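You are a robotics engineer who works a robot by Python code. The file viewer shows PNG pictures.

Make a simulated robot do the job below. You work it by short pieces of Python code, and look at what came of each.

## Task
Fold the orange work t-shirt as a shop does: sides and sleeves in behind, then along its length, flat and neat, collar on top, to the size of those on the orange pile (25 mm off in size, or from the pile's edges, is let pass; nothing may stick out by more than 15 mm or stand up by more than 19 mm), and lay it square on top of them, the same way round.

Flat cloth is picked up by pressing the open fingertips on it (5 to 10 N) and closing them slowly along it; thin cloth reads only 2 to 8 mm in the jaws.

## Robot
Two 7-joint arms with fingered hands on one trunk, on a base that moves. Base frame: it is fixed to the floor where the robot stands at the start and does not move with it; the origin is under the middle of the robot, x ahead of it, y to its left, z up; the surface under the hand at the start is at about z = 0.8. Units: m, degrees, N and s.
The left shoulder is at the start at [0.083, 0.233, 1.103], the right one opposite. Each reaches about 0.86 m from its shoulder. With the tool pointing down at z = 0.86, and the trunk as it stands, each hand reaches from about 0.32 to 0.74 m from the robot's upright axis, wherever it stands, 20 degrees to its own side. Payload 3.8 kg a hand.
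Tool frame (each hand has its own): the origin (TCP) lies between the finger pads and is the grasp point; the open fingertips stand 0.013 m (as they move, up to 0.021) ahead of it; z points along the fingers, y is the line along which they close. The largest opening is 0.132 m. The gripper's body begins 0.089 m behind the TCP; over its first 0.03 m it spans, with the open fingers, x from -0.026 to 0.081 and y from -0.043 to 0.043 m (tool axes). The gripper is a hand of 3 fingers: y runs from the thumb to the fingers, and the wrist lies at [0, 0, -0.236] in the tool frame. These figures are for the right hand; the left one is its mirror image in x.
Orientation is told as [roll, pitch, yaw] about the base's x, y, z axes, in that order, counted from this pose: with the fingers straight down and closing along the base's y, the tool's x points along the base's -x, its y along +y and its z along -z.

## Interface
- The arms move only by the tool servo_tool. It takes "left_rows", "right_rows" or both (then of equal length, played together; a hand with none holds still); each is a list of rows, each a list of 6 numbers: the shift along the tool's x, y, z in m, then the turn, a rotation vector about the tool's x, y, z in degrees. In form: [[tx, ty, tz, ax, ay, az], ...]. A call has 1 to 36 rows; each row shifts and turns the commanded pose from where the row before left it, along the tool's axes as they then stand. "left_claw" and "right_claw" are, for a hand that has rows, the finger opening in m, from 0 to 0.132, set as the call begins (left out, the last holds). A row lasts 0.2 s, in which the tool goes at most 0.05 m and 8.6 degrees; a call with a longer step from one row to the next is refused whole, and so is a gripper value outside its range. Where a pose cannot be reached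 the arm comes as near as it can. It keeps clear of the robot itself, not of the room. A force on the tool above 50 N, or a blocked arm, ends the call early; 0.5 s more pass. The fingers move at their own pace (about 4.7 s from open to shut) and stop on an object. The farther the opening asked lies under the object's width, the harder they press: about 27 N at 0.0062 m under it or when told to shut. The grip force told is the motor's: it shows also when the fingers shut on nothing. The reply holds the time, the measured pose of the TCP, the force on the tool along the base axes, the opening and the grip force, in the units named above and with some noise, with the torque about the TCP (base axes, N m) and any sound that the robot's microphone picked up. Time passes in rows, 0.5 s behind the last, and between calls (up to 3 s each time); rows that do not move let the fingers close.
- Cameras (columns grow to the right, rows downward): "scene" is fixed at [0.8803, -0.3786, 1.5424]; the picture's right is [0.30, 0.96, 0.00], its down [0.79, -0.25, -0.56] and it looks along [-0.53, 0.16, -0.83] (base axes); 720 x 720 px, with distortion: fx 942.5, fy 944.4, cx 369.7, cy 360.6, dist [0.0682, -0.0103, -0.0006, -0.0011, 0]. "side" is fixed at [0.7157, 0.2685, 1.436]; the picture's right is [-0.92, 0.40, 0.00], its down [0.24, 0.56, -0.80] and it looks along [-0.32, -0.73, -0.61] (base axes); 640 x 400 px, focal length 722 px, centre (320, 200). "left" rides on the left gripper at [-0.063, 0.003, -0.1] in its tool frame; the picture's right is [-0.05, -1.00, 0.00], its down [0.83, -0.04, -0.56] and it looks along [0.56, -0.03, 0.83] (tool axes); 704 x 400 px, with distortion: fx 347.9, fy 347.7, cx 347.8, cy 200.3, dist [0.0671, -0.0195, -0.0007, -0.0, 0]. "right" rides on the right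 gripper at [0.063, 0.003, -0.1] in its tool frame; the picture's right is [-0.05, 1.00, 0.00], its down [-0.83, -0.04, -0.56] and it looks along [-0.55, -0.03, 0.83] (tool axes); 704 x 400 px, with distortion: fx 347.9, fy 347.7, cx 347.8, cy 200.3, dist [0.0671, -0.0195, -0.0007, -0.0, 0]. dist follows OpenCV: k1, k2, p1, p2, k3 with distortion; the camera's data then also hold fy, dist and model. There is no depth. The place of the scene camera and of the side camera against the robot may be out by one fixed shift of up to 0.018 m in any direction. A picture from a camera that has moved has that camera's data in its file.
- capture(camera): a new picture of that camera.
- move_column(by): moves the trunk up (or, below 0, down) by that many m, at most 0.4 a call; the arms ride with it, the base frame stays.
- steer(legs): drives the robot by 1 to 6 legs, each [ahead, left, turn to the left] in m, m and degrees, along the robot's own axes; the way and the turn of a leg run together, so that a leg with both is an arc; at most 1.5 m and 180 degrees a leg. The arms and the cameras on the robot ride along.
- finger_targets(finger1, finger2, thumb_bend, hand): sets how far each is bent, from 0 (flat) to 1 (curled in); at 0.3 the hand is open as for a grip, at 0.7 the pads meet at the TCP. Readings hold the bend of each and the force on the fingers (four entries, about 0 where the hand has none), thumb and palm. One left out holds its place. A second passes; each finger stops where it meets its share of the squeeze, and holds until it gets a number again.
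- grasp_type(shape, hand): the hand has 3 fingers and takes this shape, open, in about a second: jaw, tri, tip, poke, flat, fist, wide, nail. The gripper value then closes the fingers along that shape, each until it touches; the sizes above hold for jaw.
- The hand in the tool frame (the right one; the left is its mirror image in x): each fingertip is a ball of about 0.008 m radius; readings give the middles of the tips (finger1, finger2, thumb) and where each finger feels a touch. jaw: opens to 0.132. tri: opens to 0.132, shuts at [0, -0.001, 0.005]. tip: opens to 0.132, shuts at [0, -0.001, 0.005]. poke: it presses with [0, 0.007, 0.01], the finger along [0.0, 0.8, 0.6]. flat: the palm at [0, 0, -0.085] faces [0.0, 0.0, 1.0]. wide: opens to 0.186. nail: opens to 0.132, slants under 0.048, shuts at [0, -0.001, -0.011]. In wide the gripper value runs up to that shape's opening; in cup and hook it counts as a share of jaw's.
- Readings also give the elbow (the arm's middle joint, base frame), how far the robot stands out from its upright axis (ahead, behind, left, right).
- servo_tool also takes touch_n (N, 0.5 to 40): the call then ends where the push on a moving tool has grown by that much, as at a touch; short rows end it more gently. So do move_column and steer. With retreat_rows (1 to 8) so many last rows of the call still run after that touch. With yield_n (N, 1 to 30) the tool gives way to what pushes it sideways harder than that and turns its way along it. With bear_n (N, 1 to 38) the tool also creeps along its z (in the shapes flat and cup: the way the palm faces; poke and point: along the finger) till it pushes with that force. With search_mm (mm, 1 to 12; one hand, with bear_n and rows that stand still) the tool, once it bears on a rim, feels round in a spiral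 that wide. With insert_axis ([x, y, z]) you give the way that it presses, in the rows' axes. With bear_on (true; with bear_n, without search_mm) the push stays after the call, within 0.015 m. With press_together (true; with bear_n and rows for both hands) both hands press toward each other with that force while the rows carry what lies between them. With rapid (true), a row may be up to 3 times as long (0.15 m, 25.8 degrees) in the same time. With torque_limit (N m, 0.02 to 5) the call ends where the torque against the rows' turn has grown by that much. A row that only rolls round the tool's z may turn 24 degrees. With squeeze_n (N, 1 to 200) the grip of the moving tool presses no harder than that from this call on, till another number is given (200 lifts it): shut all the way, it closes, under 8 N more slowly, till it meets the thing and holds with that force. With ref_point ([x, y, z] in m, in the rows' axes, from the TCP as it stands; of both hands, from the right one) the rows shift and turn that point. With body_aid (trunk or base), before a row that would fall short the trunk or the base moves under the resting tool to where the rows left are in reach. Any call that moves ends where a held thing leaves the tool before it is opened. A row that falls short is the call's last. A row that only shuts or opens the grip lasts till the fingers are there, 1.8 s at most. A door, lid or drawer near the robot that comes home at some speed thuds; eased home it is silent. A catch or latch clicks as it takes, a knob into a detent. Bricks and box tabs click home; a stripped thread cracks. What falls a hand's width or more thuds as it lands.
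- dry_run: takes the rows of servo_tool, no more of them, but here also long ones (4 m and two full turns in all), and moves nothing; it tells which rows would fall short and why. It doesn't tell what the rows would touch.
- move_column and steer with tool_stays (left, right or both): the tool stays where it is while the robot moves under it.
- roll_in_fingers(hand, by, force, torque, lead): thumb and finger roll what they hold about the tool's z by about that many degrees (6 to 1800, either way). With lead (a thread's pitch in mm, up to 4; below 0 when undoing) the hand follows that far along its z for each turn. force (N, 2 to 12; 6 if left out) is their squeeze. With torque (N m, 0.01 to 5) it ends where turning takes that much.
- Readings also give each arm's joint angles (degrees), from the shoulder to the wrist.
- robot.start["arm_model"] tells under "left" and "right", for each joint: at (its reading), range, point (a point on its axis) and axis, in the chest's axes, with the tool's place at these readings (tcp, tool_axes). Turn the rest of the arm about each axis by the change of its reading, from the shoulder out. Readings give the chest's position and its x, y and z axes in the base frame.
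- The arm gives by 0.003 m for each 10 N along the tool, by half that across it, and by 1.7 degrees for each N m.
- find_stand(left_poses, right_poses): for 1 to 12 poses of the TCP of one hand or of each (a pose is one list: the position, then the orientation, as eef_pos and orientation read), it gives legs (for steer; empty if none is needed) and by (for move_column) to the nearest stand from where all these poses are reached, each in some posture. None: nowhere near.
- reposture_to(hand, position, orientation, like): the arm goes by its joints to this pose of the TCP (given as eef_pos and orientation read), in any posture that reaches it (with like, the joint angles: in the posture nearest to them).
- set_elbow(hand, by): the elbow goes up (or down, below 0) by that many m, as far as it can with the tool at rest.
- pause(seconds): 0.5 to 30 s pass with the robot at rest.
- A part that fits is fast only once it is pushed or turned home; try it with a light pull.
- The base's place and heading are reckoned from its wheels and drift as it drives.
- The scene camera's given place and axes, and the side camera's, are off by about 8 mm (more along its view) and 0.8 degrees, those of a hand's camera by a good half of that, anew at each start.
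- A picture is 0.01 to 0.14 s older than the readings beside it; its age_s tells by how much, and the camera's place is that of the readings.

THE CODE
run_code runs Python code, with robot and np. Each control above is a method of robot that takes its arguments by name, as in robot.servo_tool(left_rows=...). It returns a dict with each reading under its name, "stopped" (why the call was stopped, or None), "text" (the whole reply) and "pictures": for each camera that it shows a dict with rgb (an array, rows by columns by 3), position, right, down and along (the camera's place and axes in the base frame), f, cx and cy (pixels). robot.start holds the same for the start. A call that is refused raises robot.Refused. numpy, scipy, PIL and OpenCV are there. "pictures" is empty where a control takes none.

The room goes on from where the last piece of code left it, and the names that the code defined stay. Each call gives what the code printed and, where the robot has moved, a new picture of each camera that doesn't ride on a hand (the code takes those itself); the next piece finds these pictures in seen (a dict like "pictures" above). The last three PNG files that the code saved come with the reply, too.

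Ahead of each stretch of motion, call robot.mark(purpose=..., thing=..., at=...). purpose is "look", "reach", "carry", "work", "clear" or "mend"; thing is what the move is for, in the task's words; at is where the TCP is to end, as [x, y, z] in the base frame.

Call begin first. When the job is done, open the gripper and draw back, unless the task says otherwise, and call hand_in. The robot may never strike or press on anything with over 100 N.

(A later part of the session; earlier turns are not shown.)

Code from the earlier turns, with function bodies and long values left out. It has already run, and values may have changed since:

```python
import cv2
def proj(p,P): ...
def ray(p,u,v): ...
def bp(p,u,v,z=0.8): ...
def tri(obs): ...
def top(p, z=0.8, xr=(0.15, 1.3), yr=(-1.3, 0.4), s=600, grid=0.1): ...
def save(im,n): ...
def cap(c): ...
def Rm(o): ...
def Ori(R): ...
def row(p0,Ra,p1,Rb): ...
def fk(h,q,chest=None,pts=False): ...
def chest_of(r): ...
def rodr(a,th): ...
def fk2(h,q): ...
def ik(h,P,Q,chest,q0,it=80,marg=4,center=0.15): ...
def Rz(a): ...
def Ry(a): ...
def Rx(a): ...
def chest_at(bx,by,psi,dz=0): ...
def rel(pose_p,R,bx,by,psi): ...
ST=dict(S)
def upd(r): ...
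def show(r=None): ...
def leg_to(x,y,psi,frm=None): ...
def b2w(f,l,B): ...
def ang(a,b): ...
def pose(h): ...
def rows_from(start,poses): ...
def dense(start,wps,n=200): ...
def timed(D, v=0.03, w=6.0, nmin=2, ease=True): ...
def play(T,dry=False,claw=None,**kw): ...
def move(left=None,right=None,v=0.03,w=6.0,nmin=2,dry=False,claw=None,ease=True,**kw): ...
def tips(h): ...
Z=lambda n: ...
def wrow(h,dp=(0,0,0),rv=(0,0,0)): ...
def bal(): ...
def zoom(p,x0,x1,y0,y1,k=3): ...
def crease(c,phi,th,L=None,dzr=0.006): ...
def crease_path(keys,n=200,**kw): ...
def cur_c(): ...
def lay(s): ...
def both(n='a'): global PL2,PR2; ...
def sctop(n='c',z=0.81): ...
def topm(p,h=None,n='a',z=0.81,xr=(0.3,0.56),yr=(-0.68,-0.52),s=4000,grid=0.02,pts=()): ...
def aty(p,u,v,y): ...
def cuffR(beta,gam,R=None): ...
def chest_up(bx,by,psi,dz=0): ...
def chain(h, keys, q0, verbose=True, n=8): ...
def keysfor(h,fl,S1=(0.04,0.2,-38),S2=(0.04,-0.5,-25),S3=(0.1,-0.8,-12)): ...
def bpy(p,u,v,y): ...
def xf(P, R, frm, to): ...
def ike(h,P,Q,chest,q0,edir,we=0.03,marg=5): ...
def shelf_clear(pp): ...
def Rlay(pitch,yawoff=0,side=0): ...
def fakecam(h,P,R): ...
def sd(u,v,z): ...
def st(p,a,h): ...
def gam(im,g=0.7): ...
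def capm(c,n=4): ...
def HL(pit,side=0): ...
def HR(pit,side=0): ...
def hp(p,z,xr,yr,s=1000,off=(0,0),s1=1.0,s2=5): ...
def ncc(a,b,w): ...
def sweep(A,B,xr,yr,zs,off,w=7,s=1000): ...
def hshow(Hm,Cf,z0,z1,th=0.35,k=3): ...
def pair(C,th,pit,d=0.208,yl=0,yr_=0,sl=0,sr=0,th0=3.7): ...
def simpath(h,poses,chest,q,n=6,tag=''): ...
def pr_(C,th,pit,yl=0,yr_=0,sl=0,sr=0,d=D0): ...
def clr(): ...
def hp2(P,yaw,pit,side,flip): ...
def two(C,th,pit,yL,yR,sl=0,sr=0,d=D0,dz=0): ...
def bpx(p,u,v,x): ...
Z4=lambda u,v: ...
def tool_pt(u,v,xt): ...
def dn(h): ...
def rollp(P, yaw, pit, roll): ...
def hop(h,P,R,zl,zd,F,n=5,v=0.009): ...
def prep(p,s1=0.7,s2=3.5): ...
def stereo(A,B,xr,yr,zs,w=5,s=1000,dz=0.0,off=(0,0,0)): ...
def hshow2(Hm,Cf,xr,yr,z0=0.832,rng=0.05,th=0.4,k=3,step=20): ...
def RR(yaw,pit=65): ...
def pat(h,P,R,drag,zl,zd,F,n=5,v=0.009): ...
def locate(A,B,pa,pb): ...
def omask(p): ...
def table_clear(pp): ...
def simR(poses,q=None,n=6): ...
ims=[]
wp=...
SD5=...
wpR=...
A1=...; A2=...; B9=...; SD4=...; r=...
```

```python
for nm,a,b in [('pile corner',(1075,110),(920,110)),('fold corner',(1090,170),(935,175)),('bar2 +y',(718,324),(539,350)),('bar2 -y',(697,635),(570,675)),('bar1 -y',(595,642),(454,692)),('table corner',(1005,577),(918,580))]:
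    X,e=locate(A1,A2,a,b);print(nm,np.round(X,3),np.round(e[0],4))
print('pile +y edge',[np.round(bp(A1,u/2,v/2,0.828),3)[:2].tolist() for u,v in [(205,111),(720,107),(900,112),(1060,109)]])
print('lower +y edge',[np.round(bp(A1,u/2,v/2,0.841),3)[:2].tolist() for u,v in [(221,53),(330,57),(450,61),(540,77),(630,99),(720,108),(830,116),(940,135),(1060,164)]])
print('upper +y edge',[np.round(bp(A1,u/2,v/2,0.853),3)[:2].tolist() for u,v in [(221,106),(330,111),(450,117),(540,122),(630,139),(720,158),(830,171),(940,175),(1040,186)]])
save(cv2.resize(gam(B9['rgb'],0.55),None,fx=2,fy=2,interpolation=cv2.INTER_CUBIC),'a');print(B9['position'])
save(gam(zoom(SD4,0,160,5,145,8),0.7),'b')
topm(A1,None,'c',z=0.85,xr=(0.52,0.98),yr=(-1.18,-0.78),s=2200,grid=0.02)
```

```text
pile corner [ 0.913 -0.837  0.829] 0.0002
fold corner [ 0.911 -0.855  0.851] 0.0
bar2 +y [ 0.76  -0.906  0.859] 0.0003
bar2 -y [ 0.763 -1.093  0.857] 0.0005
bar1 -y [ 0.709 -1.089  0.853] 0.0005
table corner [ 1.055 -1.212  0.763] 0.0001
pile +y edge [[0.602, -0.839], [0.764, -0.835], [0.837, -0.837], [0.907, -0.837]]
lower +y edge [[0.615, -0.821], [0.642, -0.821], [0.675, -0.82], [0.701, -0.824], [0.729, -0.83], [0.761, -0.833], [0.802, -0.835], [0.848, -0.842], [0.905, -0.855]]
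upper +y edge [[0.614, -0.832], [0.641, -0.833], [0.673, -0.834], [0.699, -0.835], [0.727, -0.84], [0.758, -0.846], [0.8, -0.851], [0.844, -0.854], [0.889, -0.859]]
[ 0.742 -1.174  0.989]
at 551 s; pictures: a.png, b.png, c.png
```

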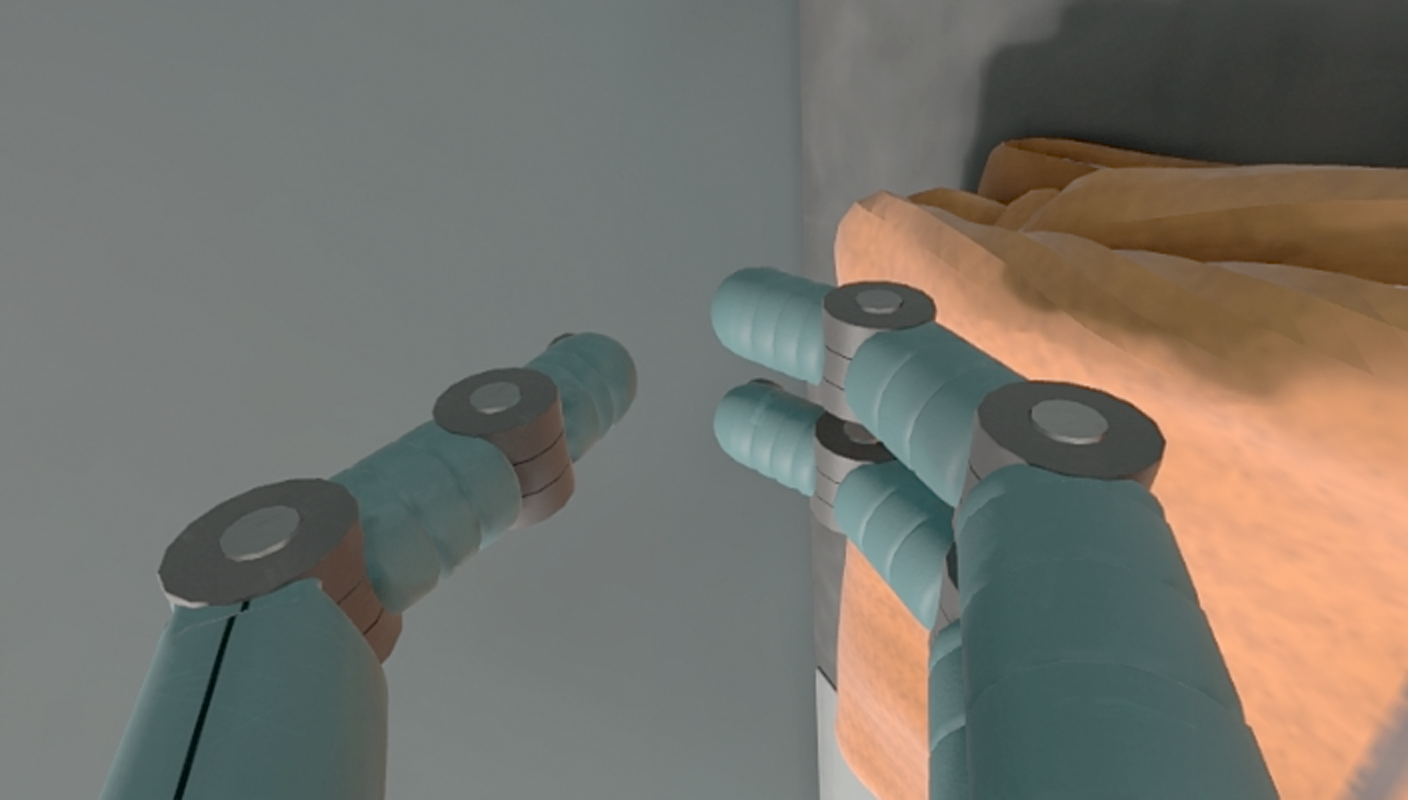

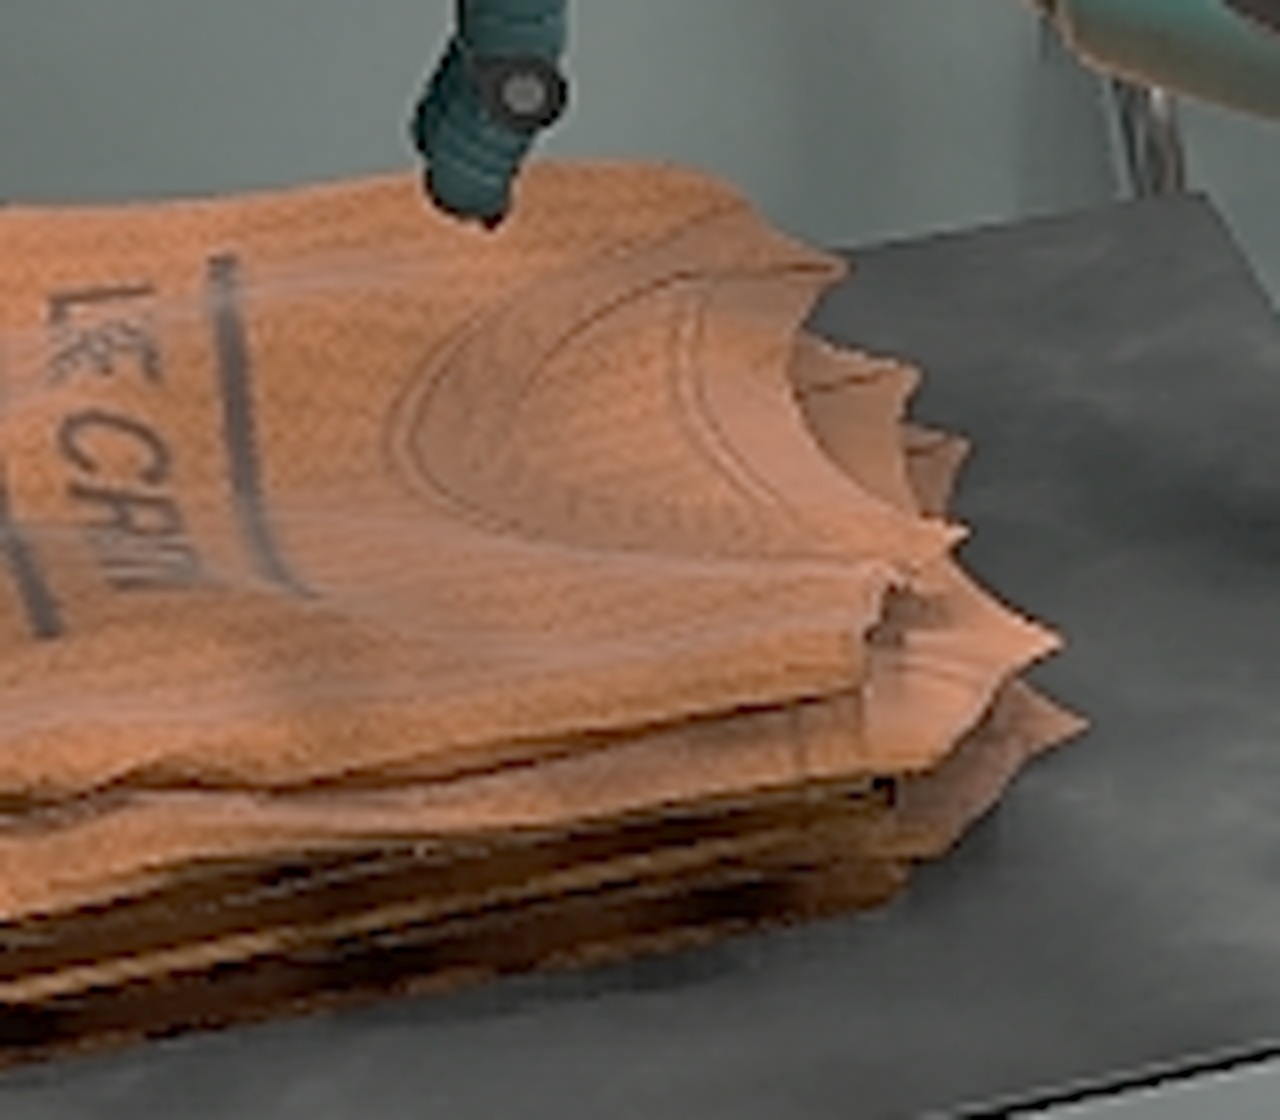

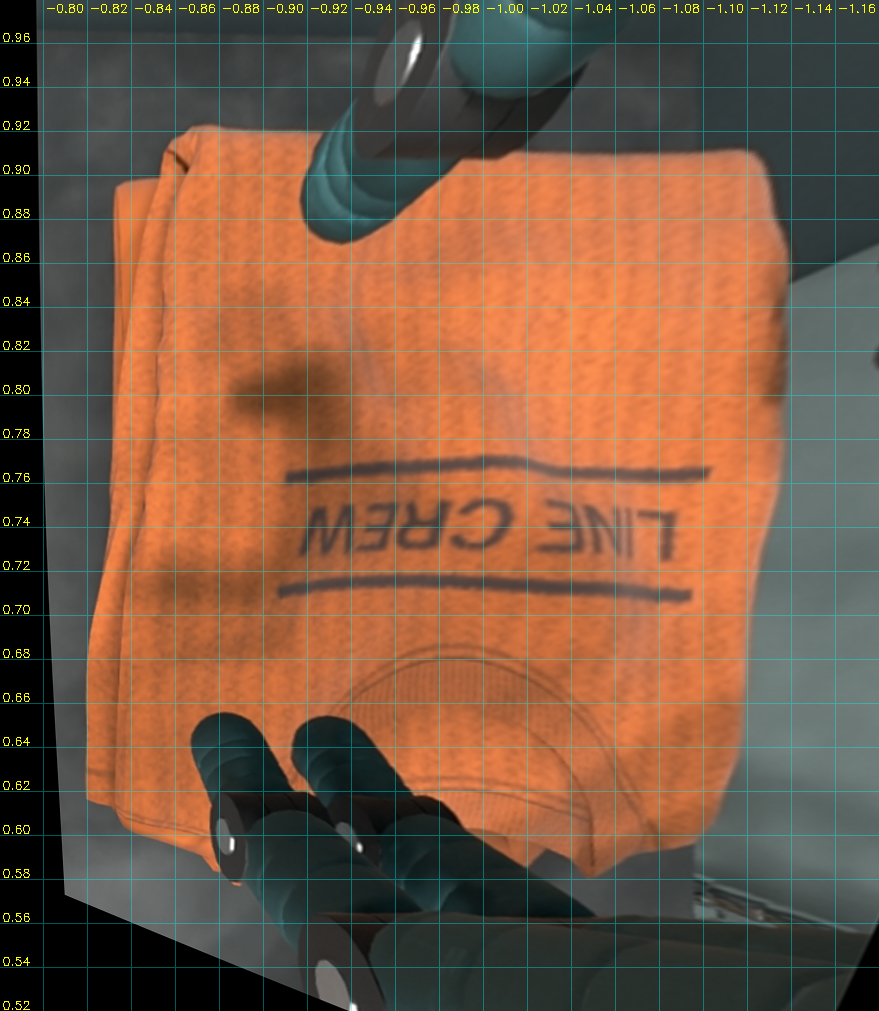

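```python
wp=[hp2([0.72,-0.83,0.955],50,24,0,False),hp2([0.67,-0.818,0.90],10,34,0,False),hp2([0.66,-0.822,0.862],2,36,0,False)]
simpath('left',[pose('left')]+wp,chest_of(ST),np.array(ST['left_joint angles']))
r=move(left=wp,v=0.02,w=7,dry=True)
if 'every row' in r['text']:
    robot.mark(purpose="reach",thing="overhanging hem edge of the orange t-shirt",at=[0.66,-0.822,0.862])
    r=move(left=wp,v=0.02,w=7,claw={'left':0.05});print(tips('left'))
    T0=capm('left',4);SD5=capm('side',4)
    save(cv2.resize(gam(T0['rgb'],0.8),None,fx=2,fy=2,interpolation=cv2.INTER_CUBIC),'a')
    save(gam(zoom(SD5,0,200,0,150,6),0.7),'b')
```

```text
l0 [ 122    9  -49   27 -126   94   53] err 0.000 sw 0.62 elb [ 0.51 -0.62  1.14] wr [ 0.7  -0.84  1.2 ] clear 0.304
 l1 [ 111   34  -61   77 -108   84   40] err 0.000 sw 0.52 elb [ 0.57 -0.49  1.11] wr [ 0.65 -0.77  1.17] clear 0.304
 l2 [ 99  46 -62  93 -97  63   1] err 0.000 sw 0.47 elb [ 0.57 -0.4   1.06] wr [ 0.65 -0.69  1.1 ] clear 0.325
 l3 [ 96  45 -64  91 -93  57 -11] err 0.000 sw 0.48 elb [ 0.57 -0.4   1.04] wr [ 0.66 -0.68  1.05] clear 0.335
16 rows: every row is in reach []
t 554.6 stopped None base [0.1194, -0.6505, -13.4] chest [0.1515, -0.6537, 1.0924] 24.8
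  left [0.6599, -0.8214, 0.8623] [-35.9, 0.0, 2.0] F [0.0, 0.2, -0.5] w 0.0493 g 0.0 q [  82.   35.  -40.   90. -108.   76.  -15.]
  right [0.84, -1.1204, 0.951] [-65.1, -0.4, 84.1] F [0.5, 2.2, 1.5] w 0.0136 g 0.0 q [ 88.   1.  59.  75.  -2. -65. 136.]
[[ 0.671 -0.797  0.84 ]
 [ 0.648 -0.8    0.839]
 [ 0.661 -0.851  0.879]]
at 555 s; pictures: scene, side, a.png, b.png
```

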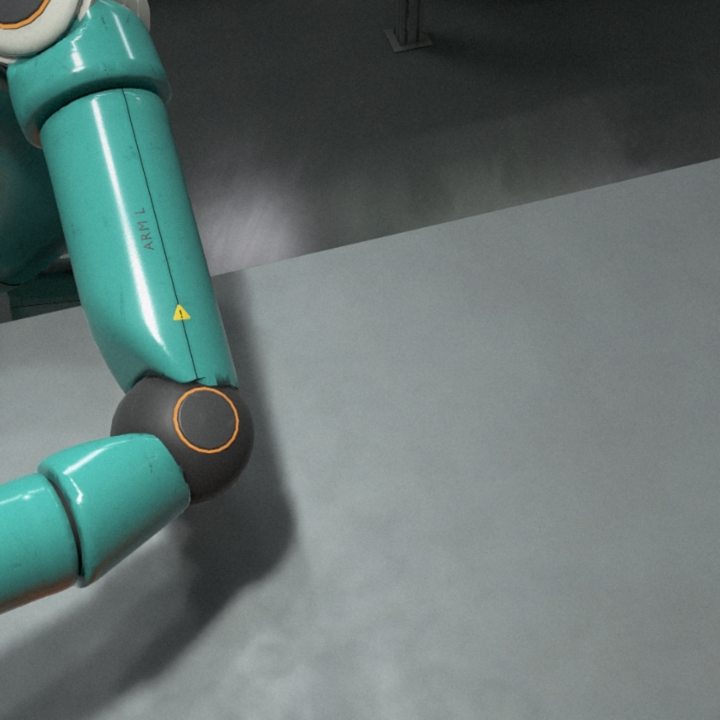

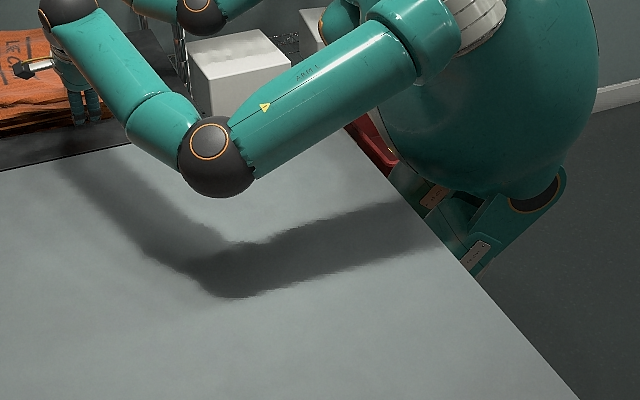

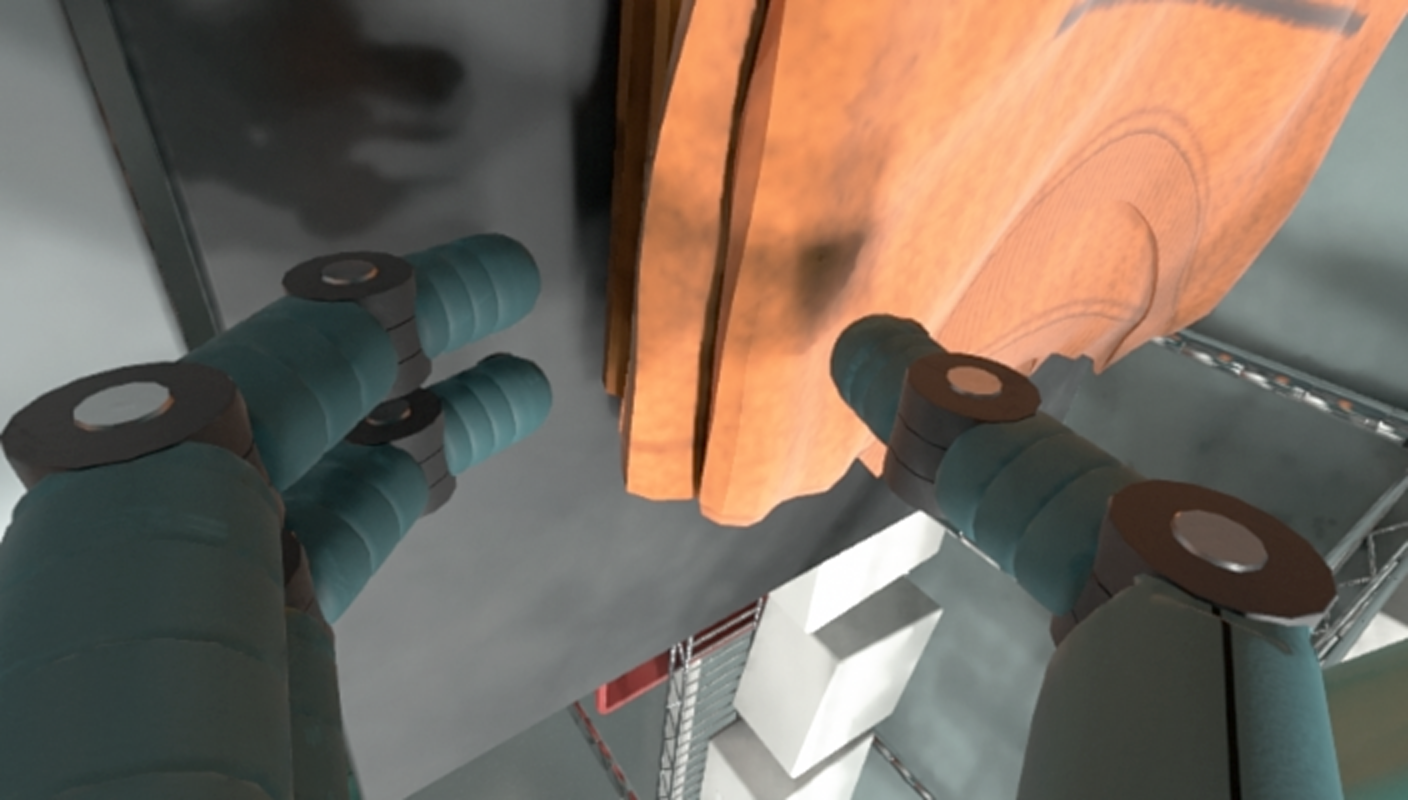

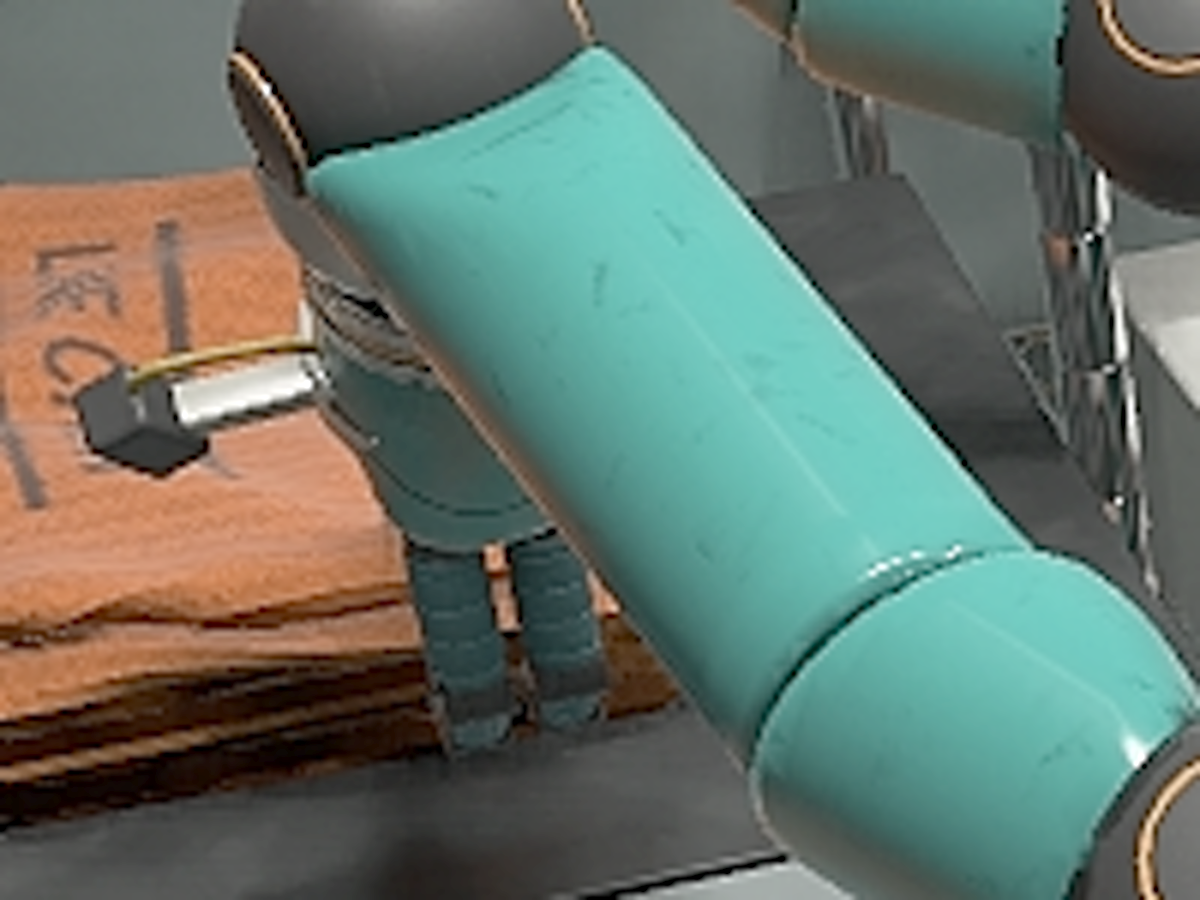

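```python
print(pose('left'), tips('left'))
print(pose('right'), tips('right'))
```

```text
(array([ 0.66 , -0.821,  0.862]), array([[-0.999, -0.028,  0.02 ],
       [-0.035,  0.81 , -0.586],
       [ 0.   , -0.586, -0.81 ]])) [[ 0.671 -0.797  0.84 ]
 [ 0.648 -0.8    0.839]
 [ 0.661 -0.851  0.879]]
(array([ 0.84 , -1.12 ,  0.951]), array([[-0.103, -0.418,  0.903],
       [-0.995,  0.05 , -0.09 ],
       [-0.007, -0.907, -0.421]])) [[ 0.837 -1.132  0.936]
 [ 0.839 -1.109  0.935]
 [ 0.85  -1.121  0.964]]
at 555 s; pictures: none, as the robot has not moved
```

```python
T0=capm('left',4);S0=capm('side',4);C0=capm('scene',2)
im=cv2.resize(gam(T0['rgb']),None,fx=2,fy=2,interpolation=cv2.INTER_CUBIC)
for P,c in [((0.66,-0.821,0.835),(0,255,0)),((0.62,-0.821,0.835),(0,255,0)),((0.70,-0.824,0.835),(0,255,0)),((0.66,-0.839,0.83),(0,0,255)),((0.62,-0.839,0.83),(0,0,255)),((0.70,-0.839,0.83),(0,0,255))]:
    u=proj(T0,P)*2;cv2.circle(im,(int(u[0]),int(u[1])),4,c,-1)
save(im,'a')
save(cv2.resize(gam(S0['rgb']),None,fx=2,fy=2,interpolation=cv2.INTER_CUBIC),'b')
save(C0['rgb'],'c')
```

```text
at 555 s; pictures: a.png, b.png, c.png
```

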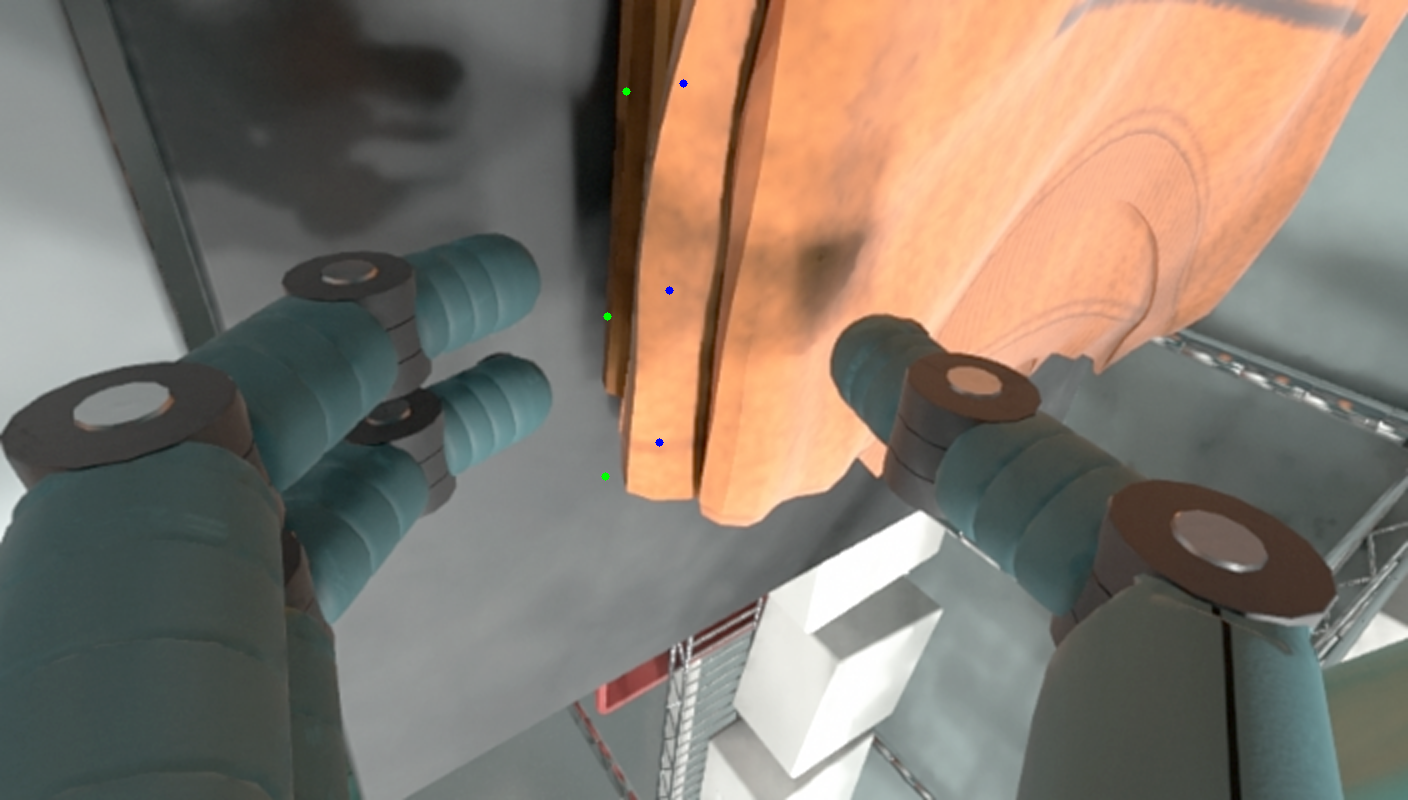

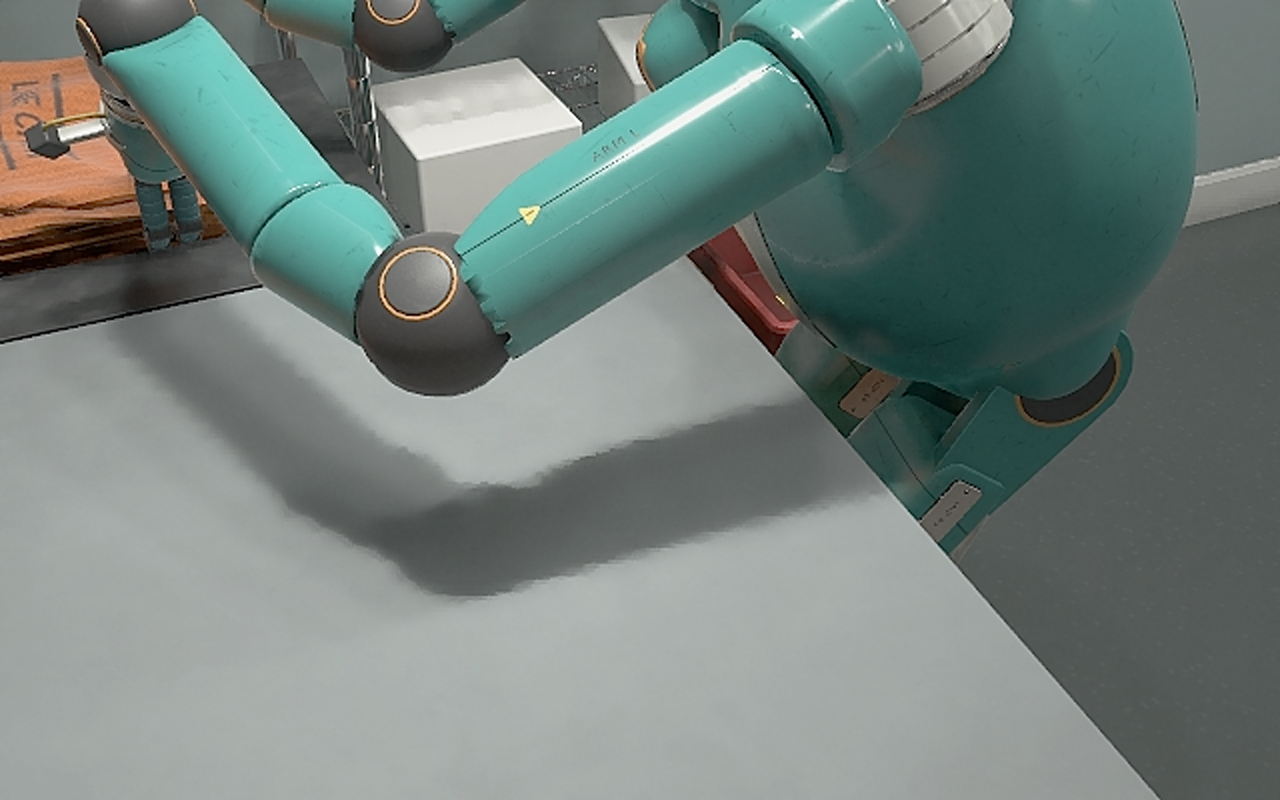

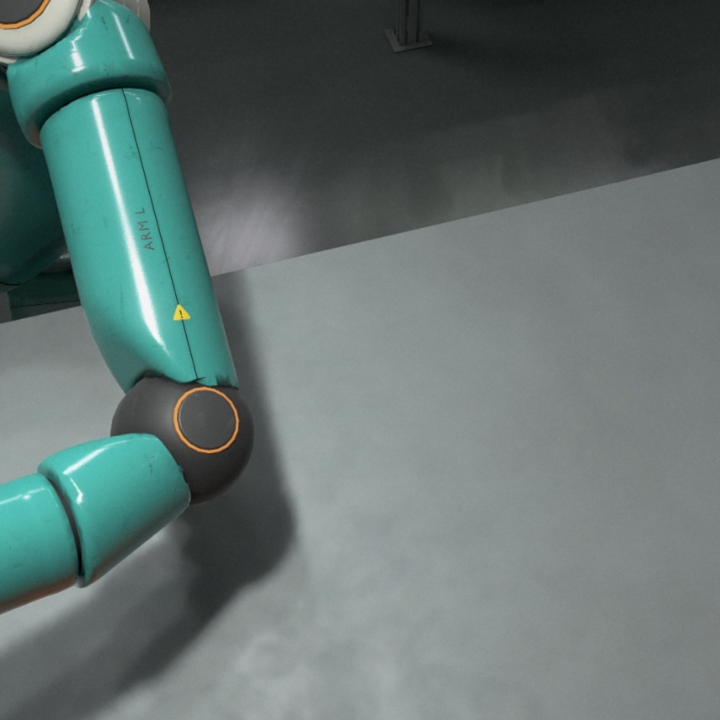

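```python
Rt=hp2([0,0,0],2,36,0,False)[1]
robot.mark(purpose='work',thing='side edge of the folded orange t-shirt',at=[0.66,-0.855,0.866])
r=move(left=[(np.array([0.66,-0.843,0.863]),Rt),(np.array([0.66,-0.855,0.866]),Rt)],v=0.005,w=3)
show(ST);print(tips('left'))
T1=capm('left',4)
save(cv2.resize(gam(T1['rgb']),None,fx=2,fy=2,interpolation=cv2.INTER_CUBIC),'a')
```

```text
t 556.6 stopped None base [0.1194, -0.6505, -13.4] chest [0.1515, -0.6537, 1.0924] 24.8
  left [0.6598, -0.855, 0.8652] [-35.9, 0.1, 2.1] F [0.0, 0.3, -0.5] w 0.0496 g 0.0 q [  86.   30.  -42.   85. -109.   75.  -14.]
  right [0.8401, -1.1203, 0.9509] [-65.1, -0.4, 84.1] F [0.3, 2.2, 1.5] w 0.0136 g 0.0 q [ 88.   1.  59.  75.  -2. -65. 136.]
t 556.6 stopped None base [0.1194, -0.6505, -13.4] chest [0.1515, -0.6537, 1.0924] 24.8
  left [0.6598, -0.855, 0.8652] [-35.9, 0.1, 2.1] F [0.0, 0.3, -0.5] w 0.0496 g 0.0 q [  86.   30.  -42.   85. -109.   75.  -14.]
  right [0.8401, -1.1203, 0.9509] [-65.1, -0.4, 84.1] F [0.3, 2.2, 1.5] w 0.0136 g 0.0 q [ 88.   1.  59.  75.  -2. -65. 136.]
[[ 0.671 -0.831  0.843]
 [ 0.648 -0.833  0.842]
 [ 0.661 -0.885  0.882]]
at 557 s; pictures: scene, side, a.png
```

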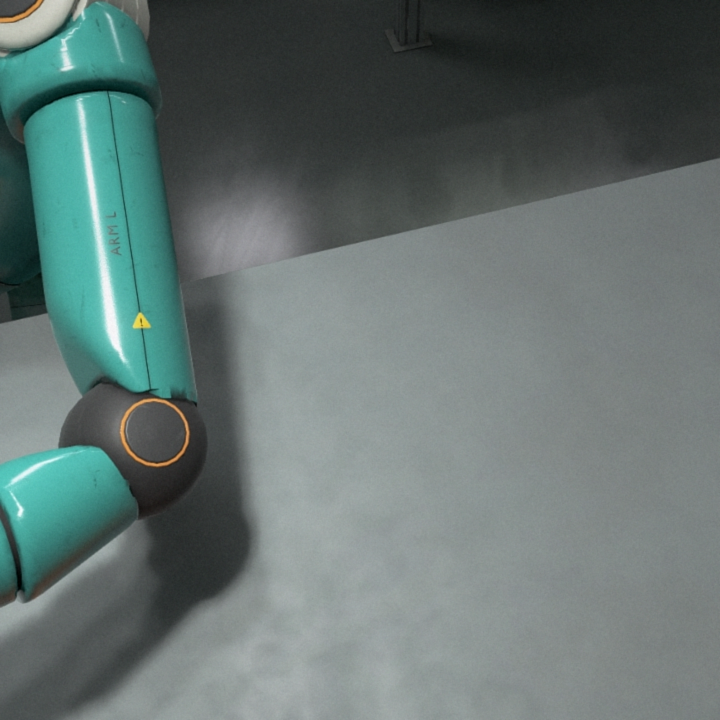

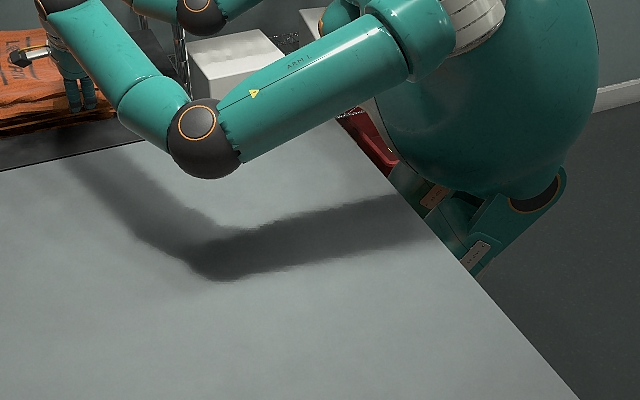

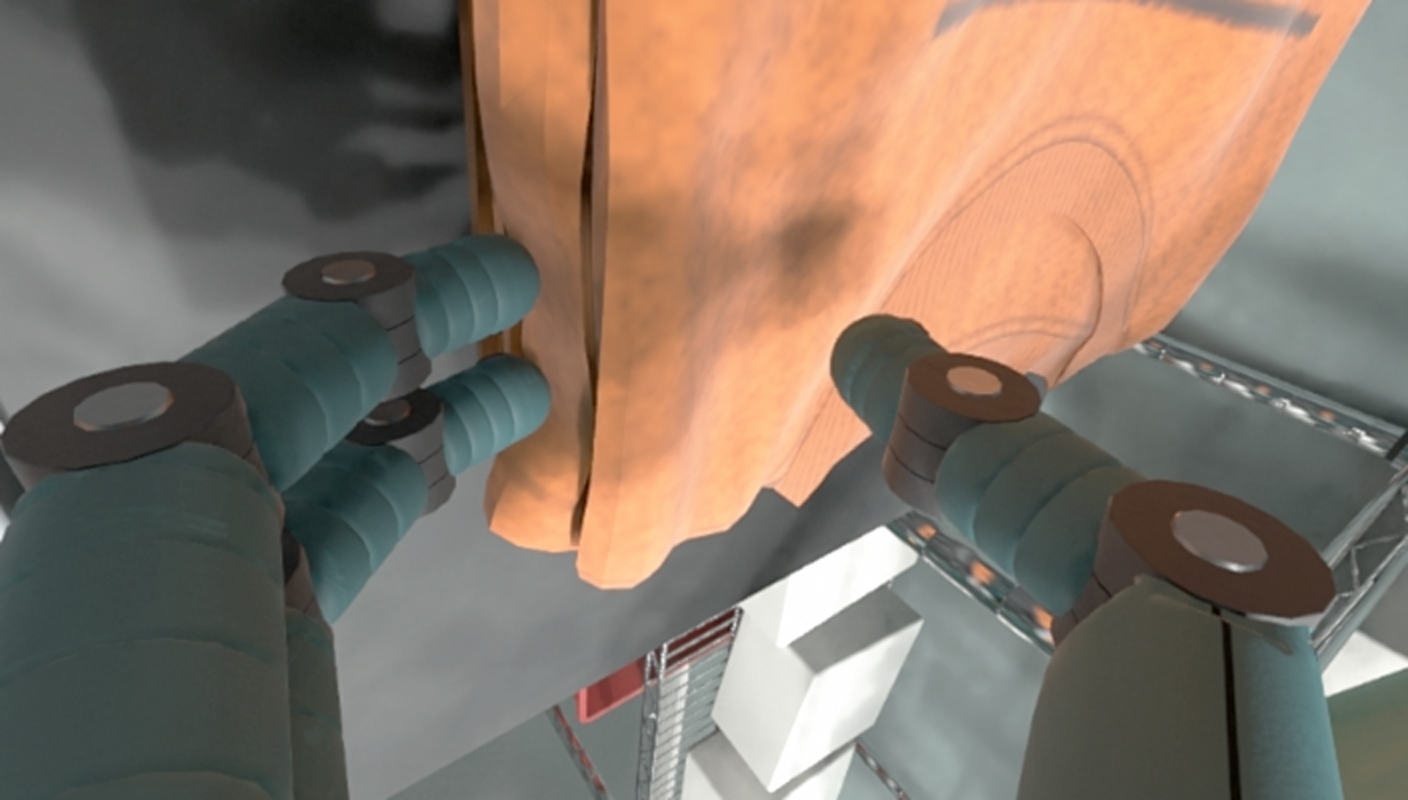

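```python
save(gam(zoom(T1,200,400,0,320,4),0.9),'a')
S1=capm('side',4)
save(np.vstack([gam(zoom(S0,0,160,60,150,7)),gam(zoom(S1,0,160,60,150,7))]),'b')
for nm,p in [('T0',T0),('T1',T1)]:
    print(nm,p['position'])
print(locate(T0,T1,(628,491),(490,528)))
print(locate(T0,T1,(700,512),(577,575)))
print(locate(T0,T1,(1100,373),(1042,385)))
print(locate(T0,T1,(858,459),(762,488)))
print(locate(T0,T1,(1125,201),(1055,212)))
```

```text
T0 [ 0.72  -0.758  0.942]
T1 [ 0.72  -0.792  0.945]
(array([ 0.609, -0.83 ,  0.83 ]), [np.float64(0.0005794590096024726), np.float64(0.0005794590096024113)])
(array([ 0.606, -0.842,  0.846]), [np.float64(0.002141965280000635), np.float64(0.00214196528000062)])
(array([ 0.597, -1.031,  0.848]), [np.float64(0.0013298796392715742), np.float64(0.0013298796392719574)])
(array([ 0.603, -0.899,  0.845]), [np.float64(0.00046310398648951494), np.float64(0.00046310398648948784)])
(array([ 0.665, -0.995,  0.847]), [np.float64(0.0001292529577792033), np.float64(0.00012925295777946043)])
at 557 s; pictures: a.png, b.png
```

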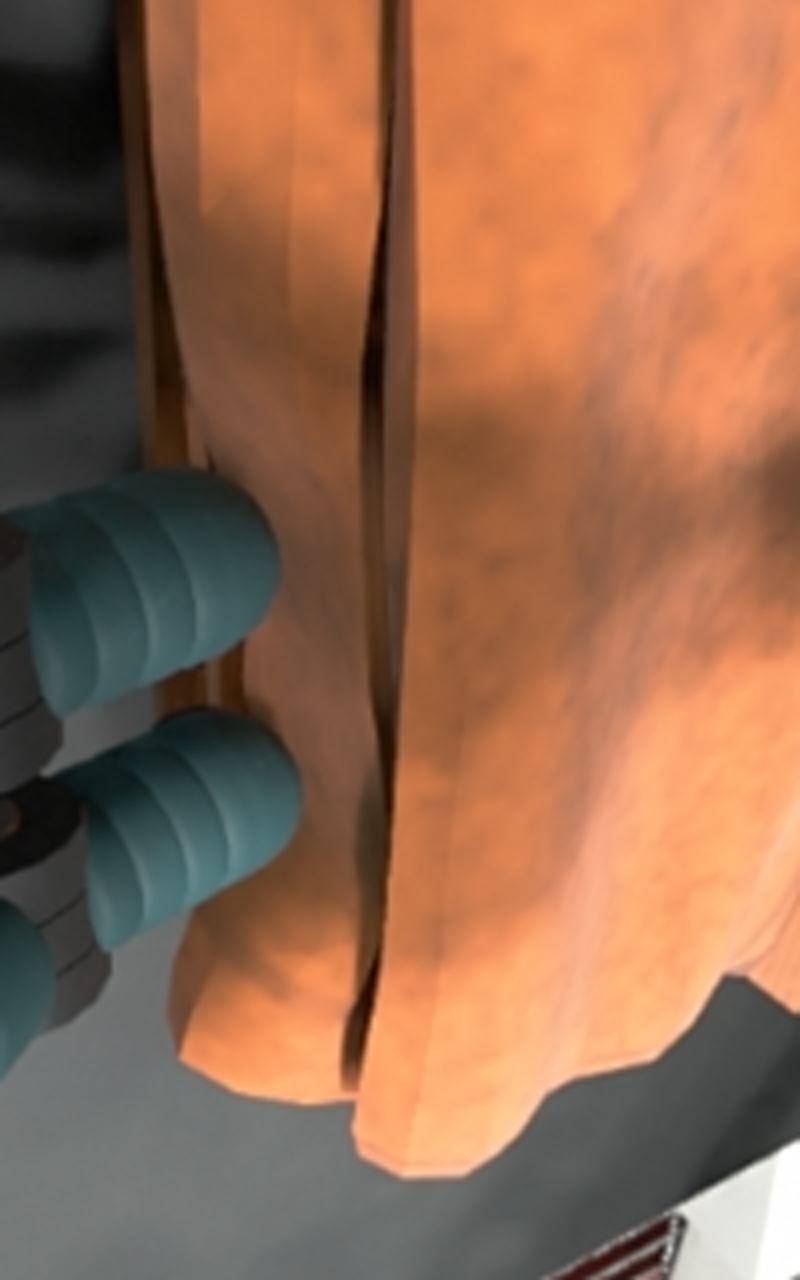

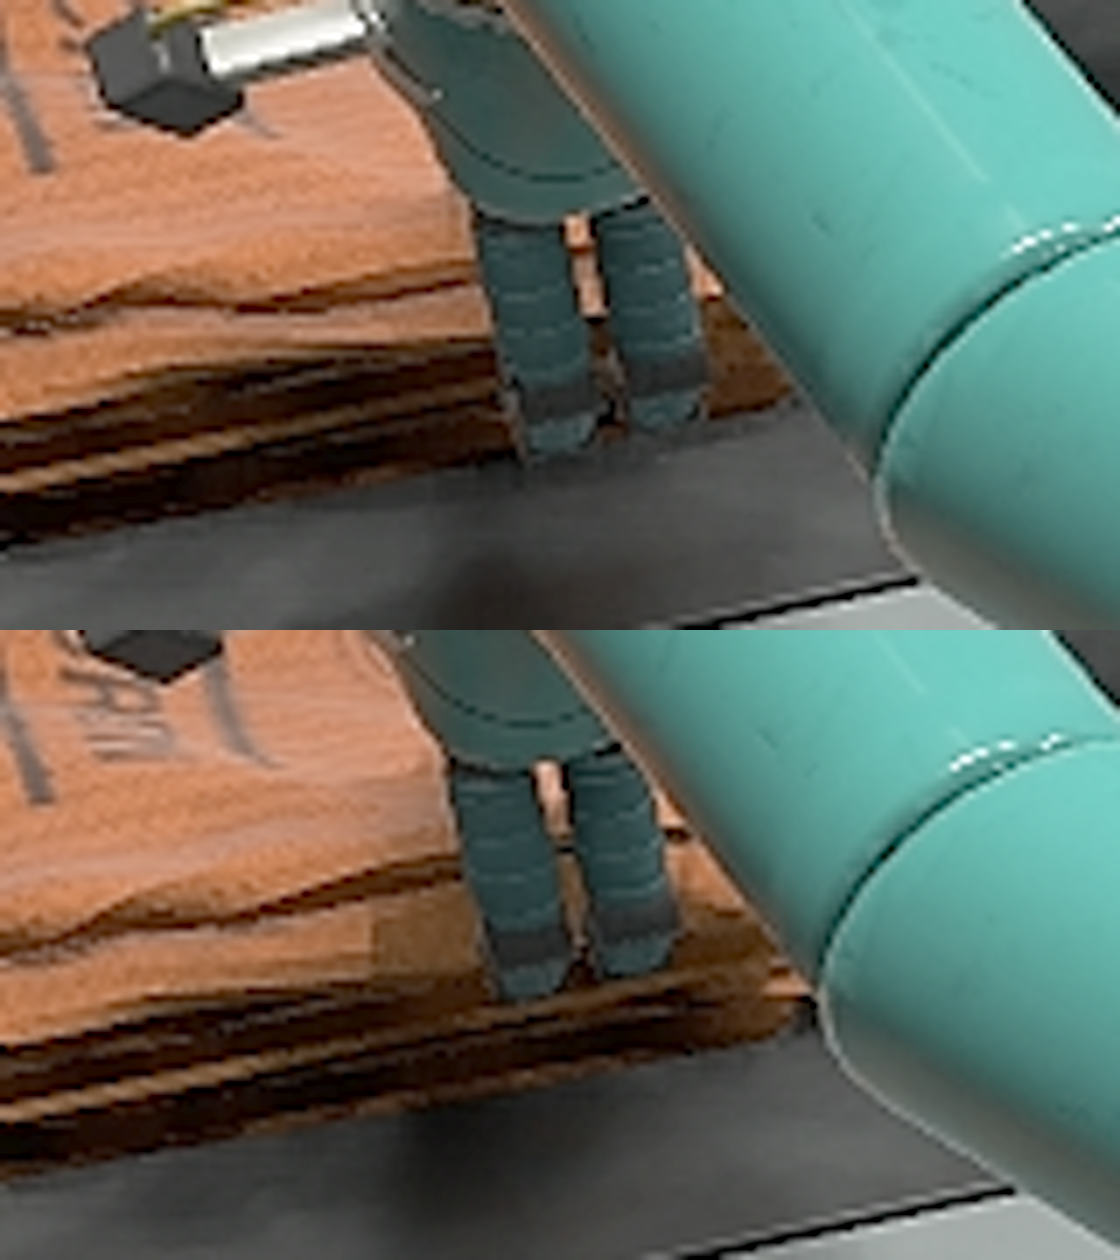

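```python
robot.mark(purpose='work',thing='side edge of the folded orange t-shirt',at=[0.66,-0.862,0.866])
r=upd(robot.servo_tool(left_rows=[wrow('left',(0,-0.0025,0.0003))]*3+Z(2)))
T2=capm('left',2);S2=capm('side',2);print(r['left_contact_force'],tips('left'))
robot.mark(purpose='clear',thing='side edge of the folded orange t-shirt',at=[0.66,-0.825,0.864])
r=move(left=[(np.array([0.66,-0.825,0.864]),Rt)],v=0.008,w=3)
T3=capm('left',4);S3=capm('side',4)
save(np.hstack([gam(zoom(T2,200,400,0,320,3),0.9),gam(zoom(T3,240,440,0,320,3),0.9),gam(zoom(T0,240,440,0,320,3),0.9)]),'a')
save(np.vstack([gam(zoom(S2,0,160,60,150,7)),gam(zoom(S3,0,160,60,150,7))]),'b')
```

```text
[-0.8, 1.4, -0.3] [[ 0.671 -0.838  0.844]
 [ 0.647 -0.838  0.843]
 [ 0.661 -0.892  0.884]]
t 559.7 stopped None base [0.1194, -0.6505, -13.4] chest [0.1515, -0.6537, 1.0924] 24.8
  left [0.6604, -0.8254, 0.8633] [-35.9, 0.0, 2.1] F [-0.1, -0.2, -0.6] w 0.0507 g 0.1 q [  83.   34.  -41.   90. -108.   75.  -14.]
  right [0.84, -1.1204, 0.9509] [-65.1, -0.4, 84.1] F [0.4, 2.1, 1.6] w 0.0136 g 0.0 q [ 88.   1.  59.  75.  -2. -65. 136.]
at 560 s; pictures: scene, side, a.png, b.png
```

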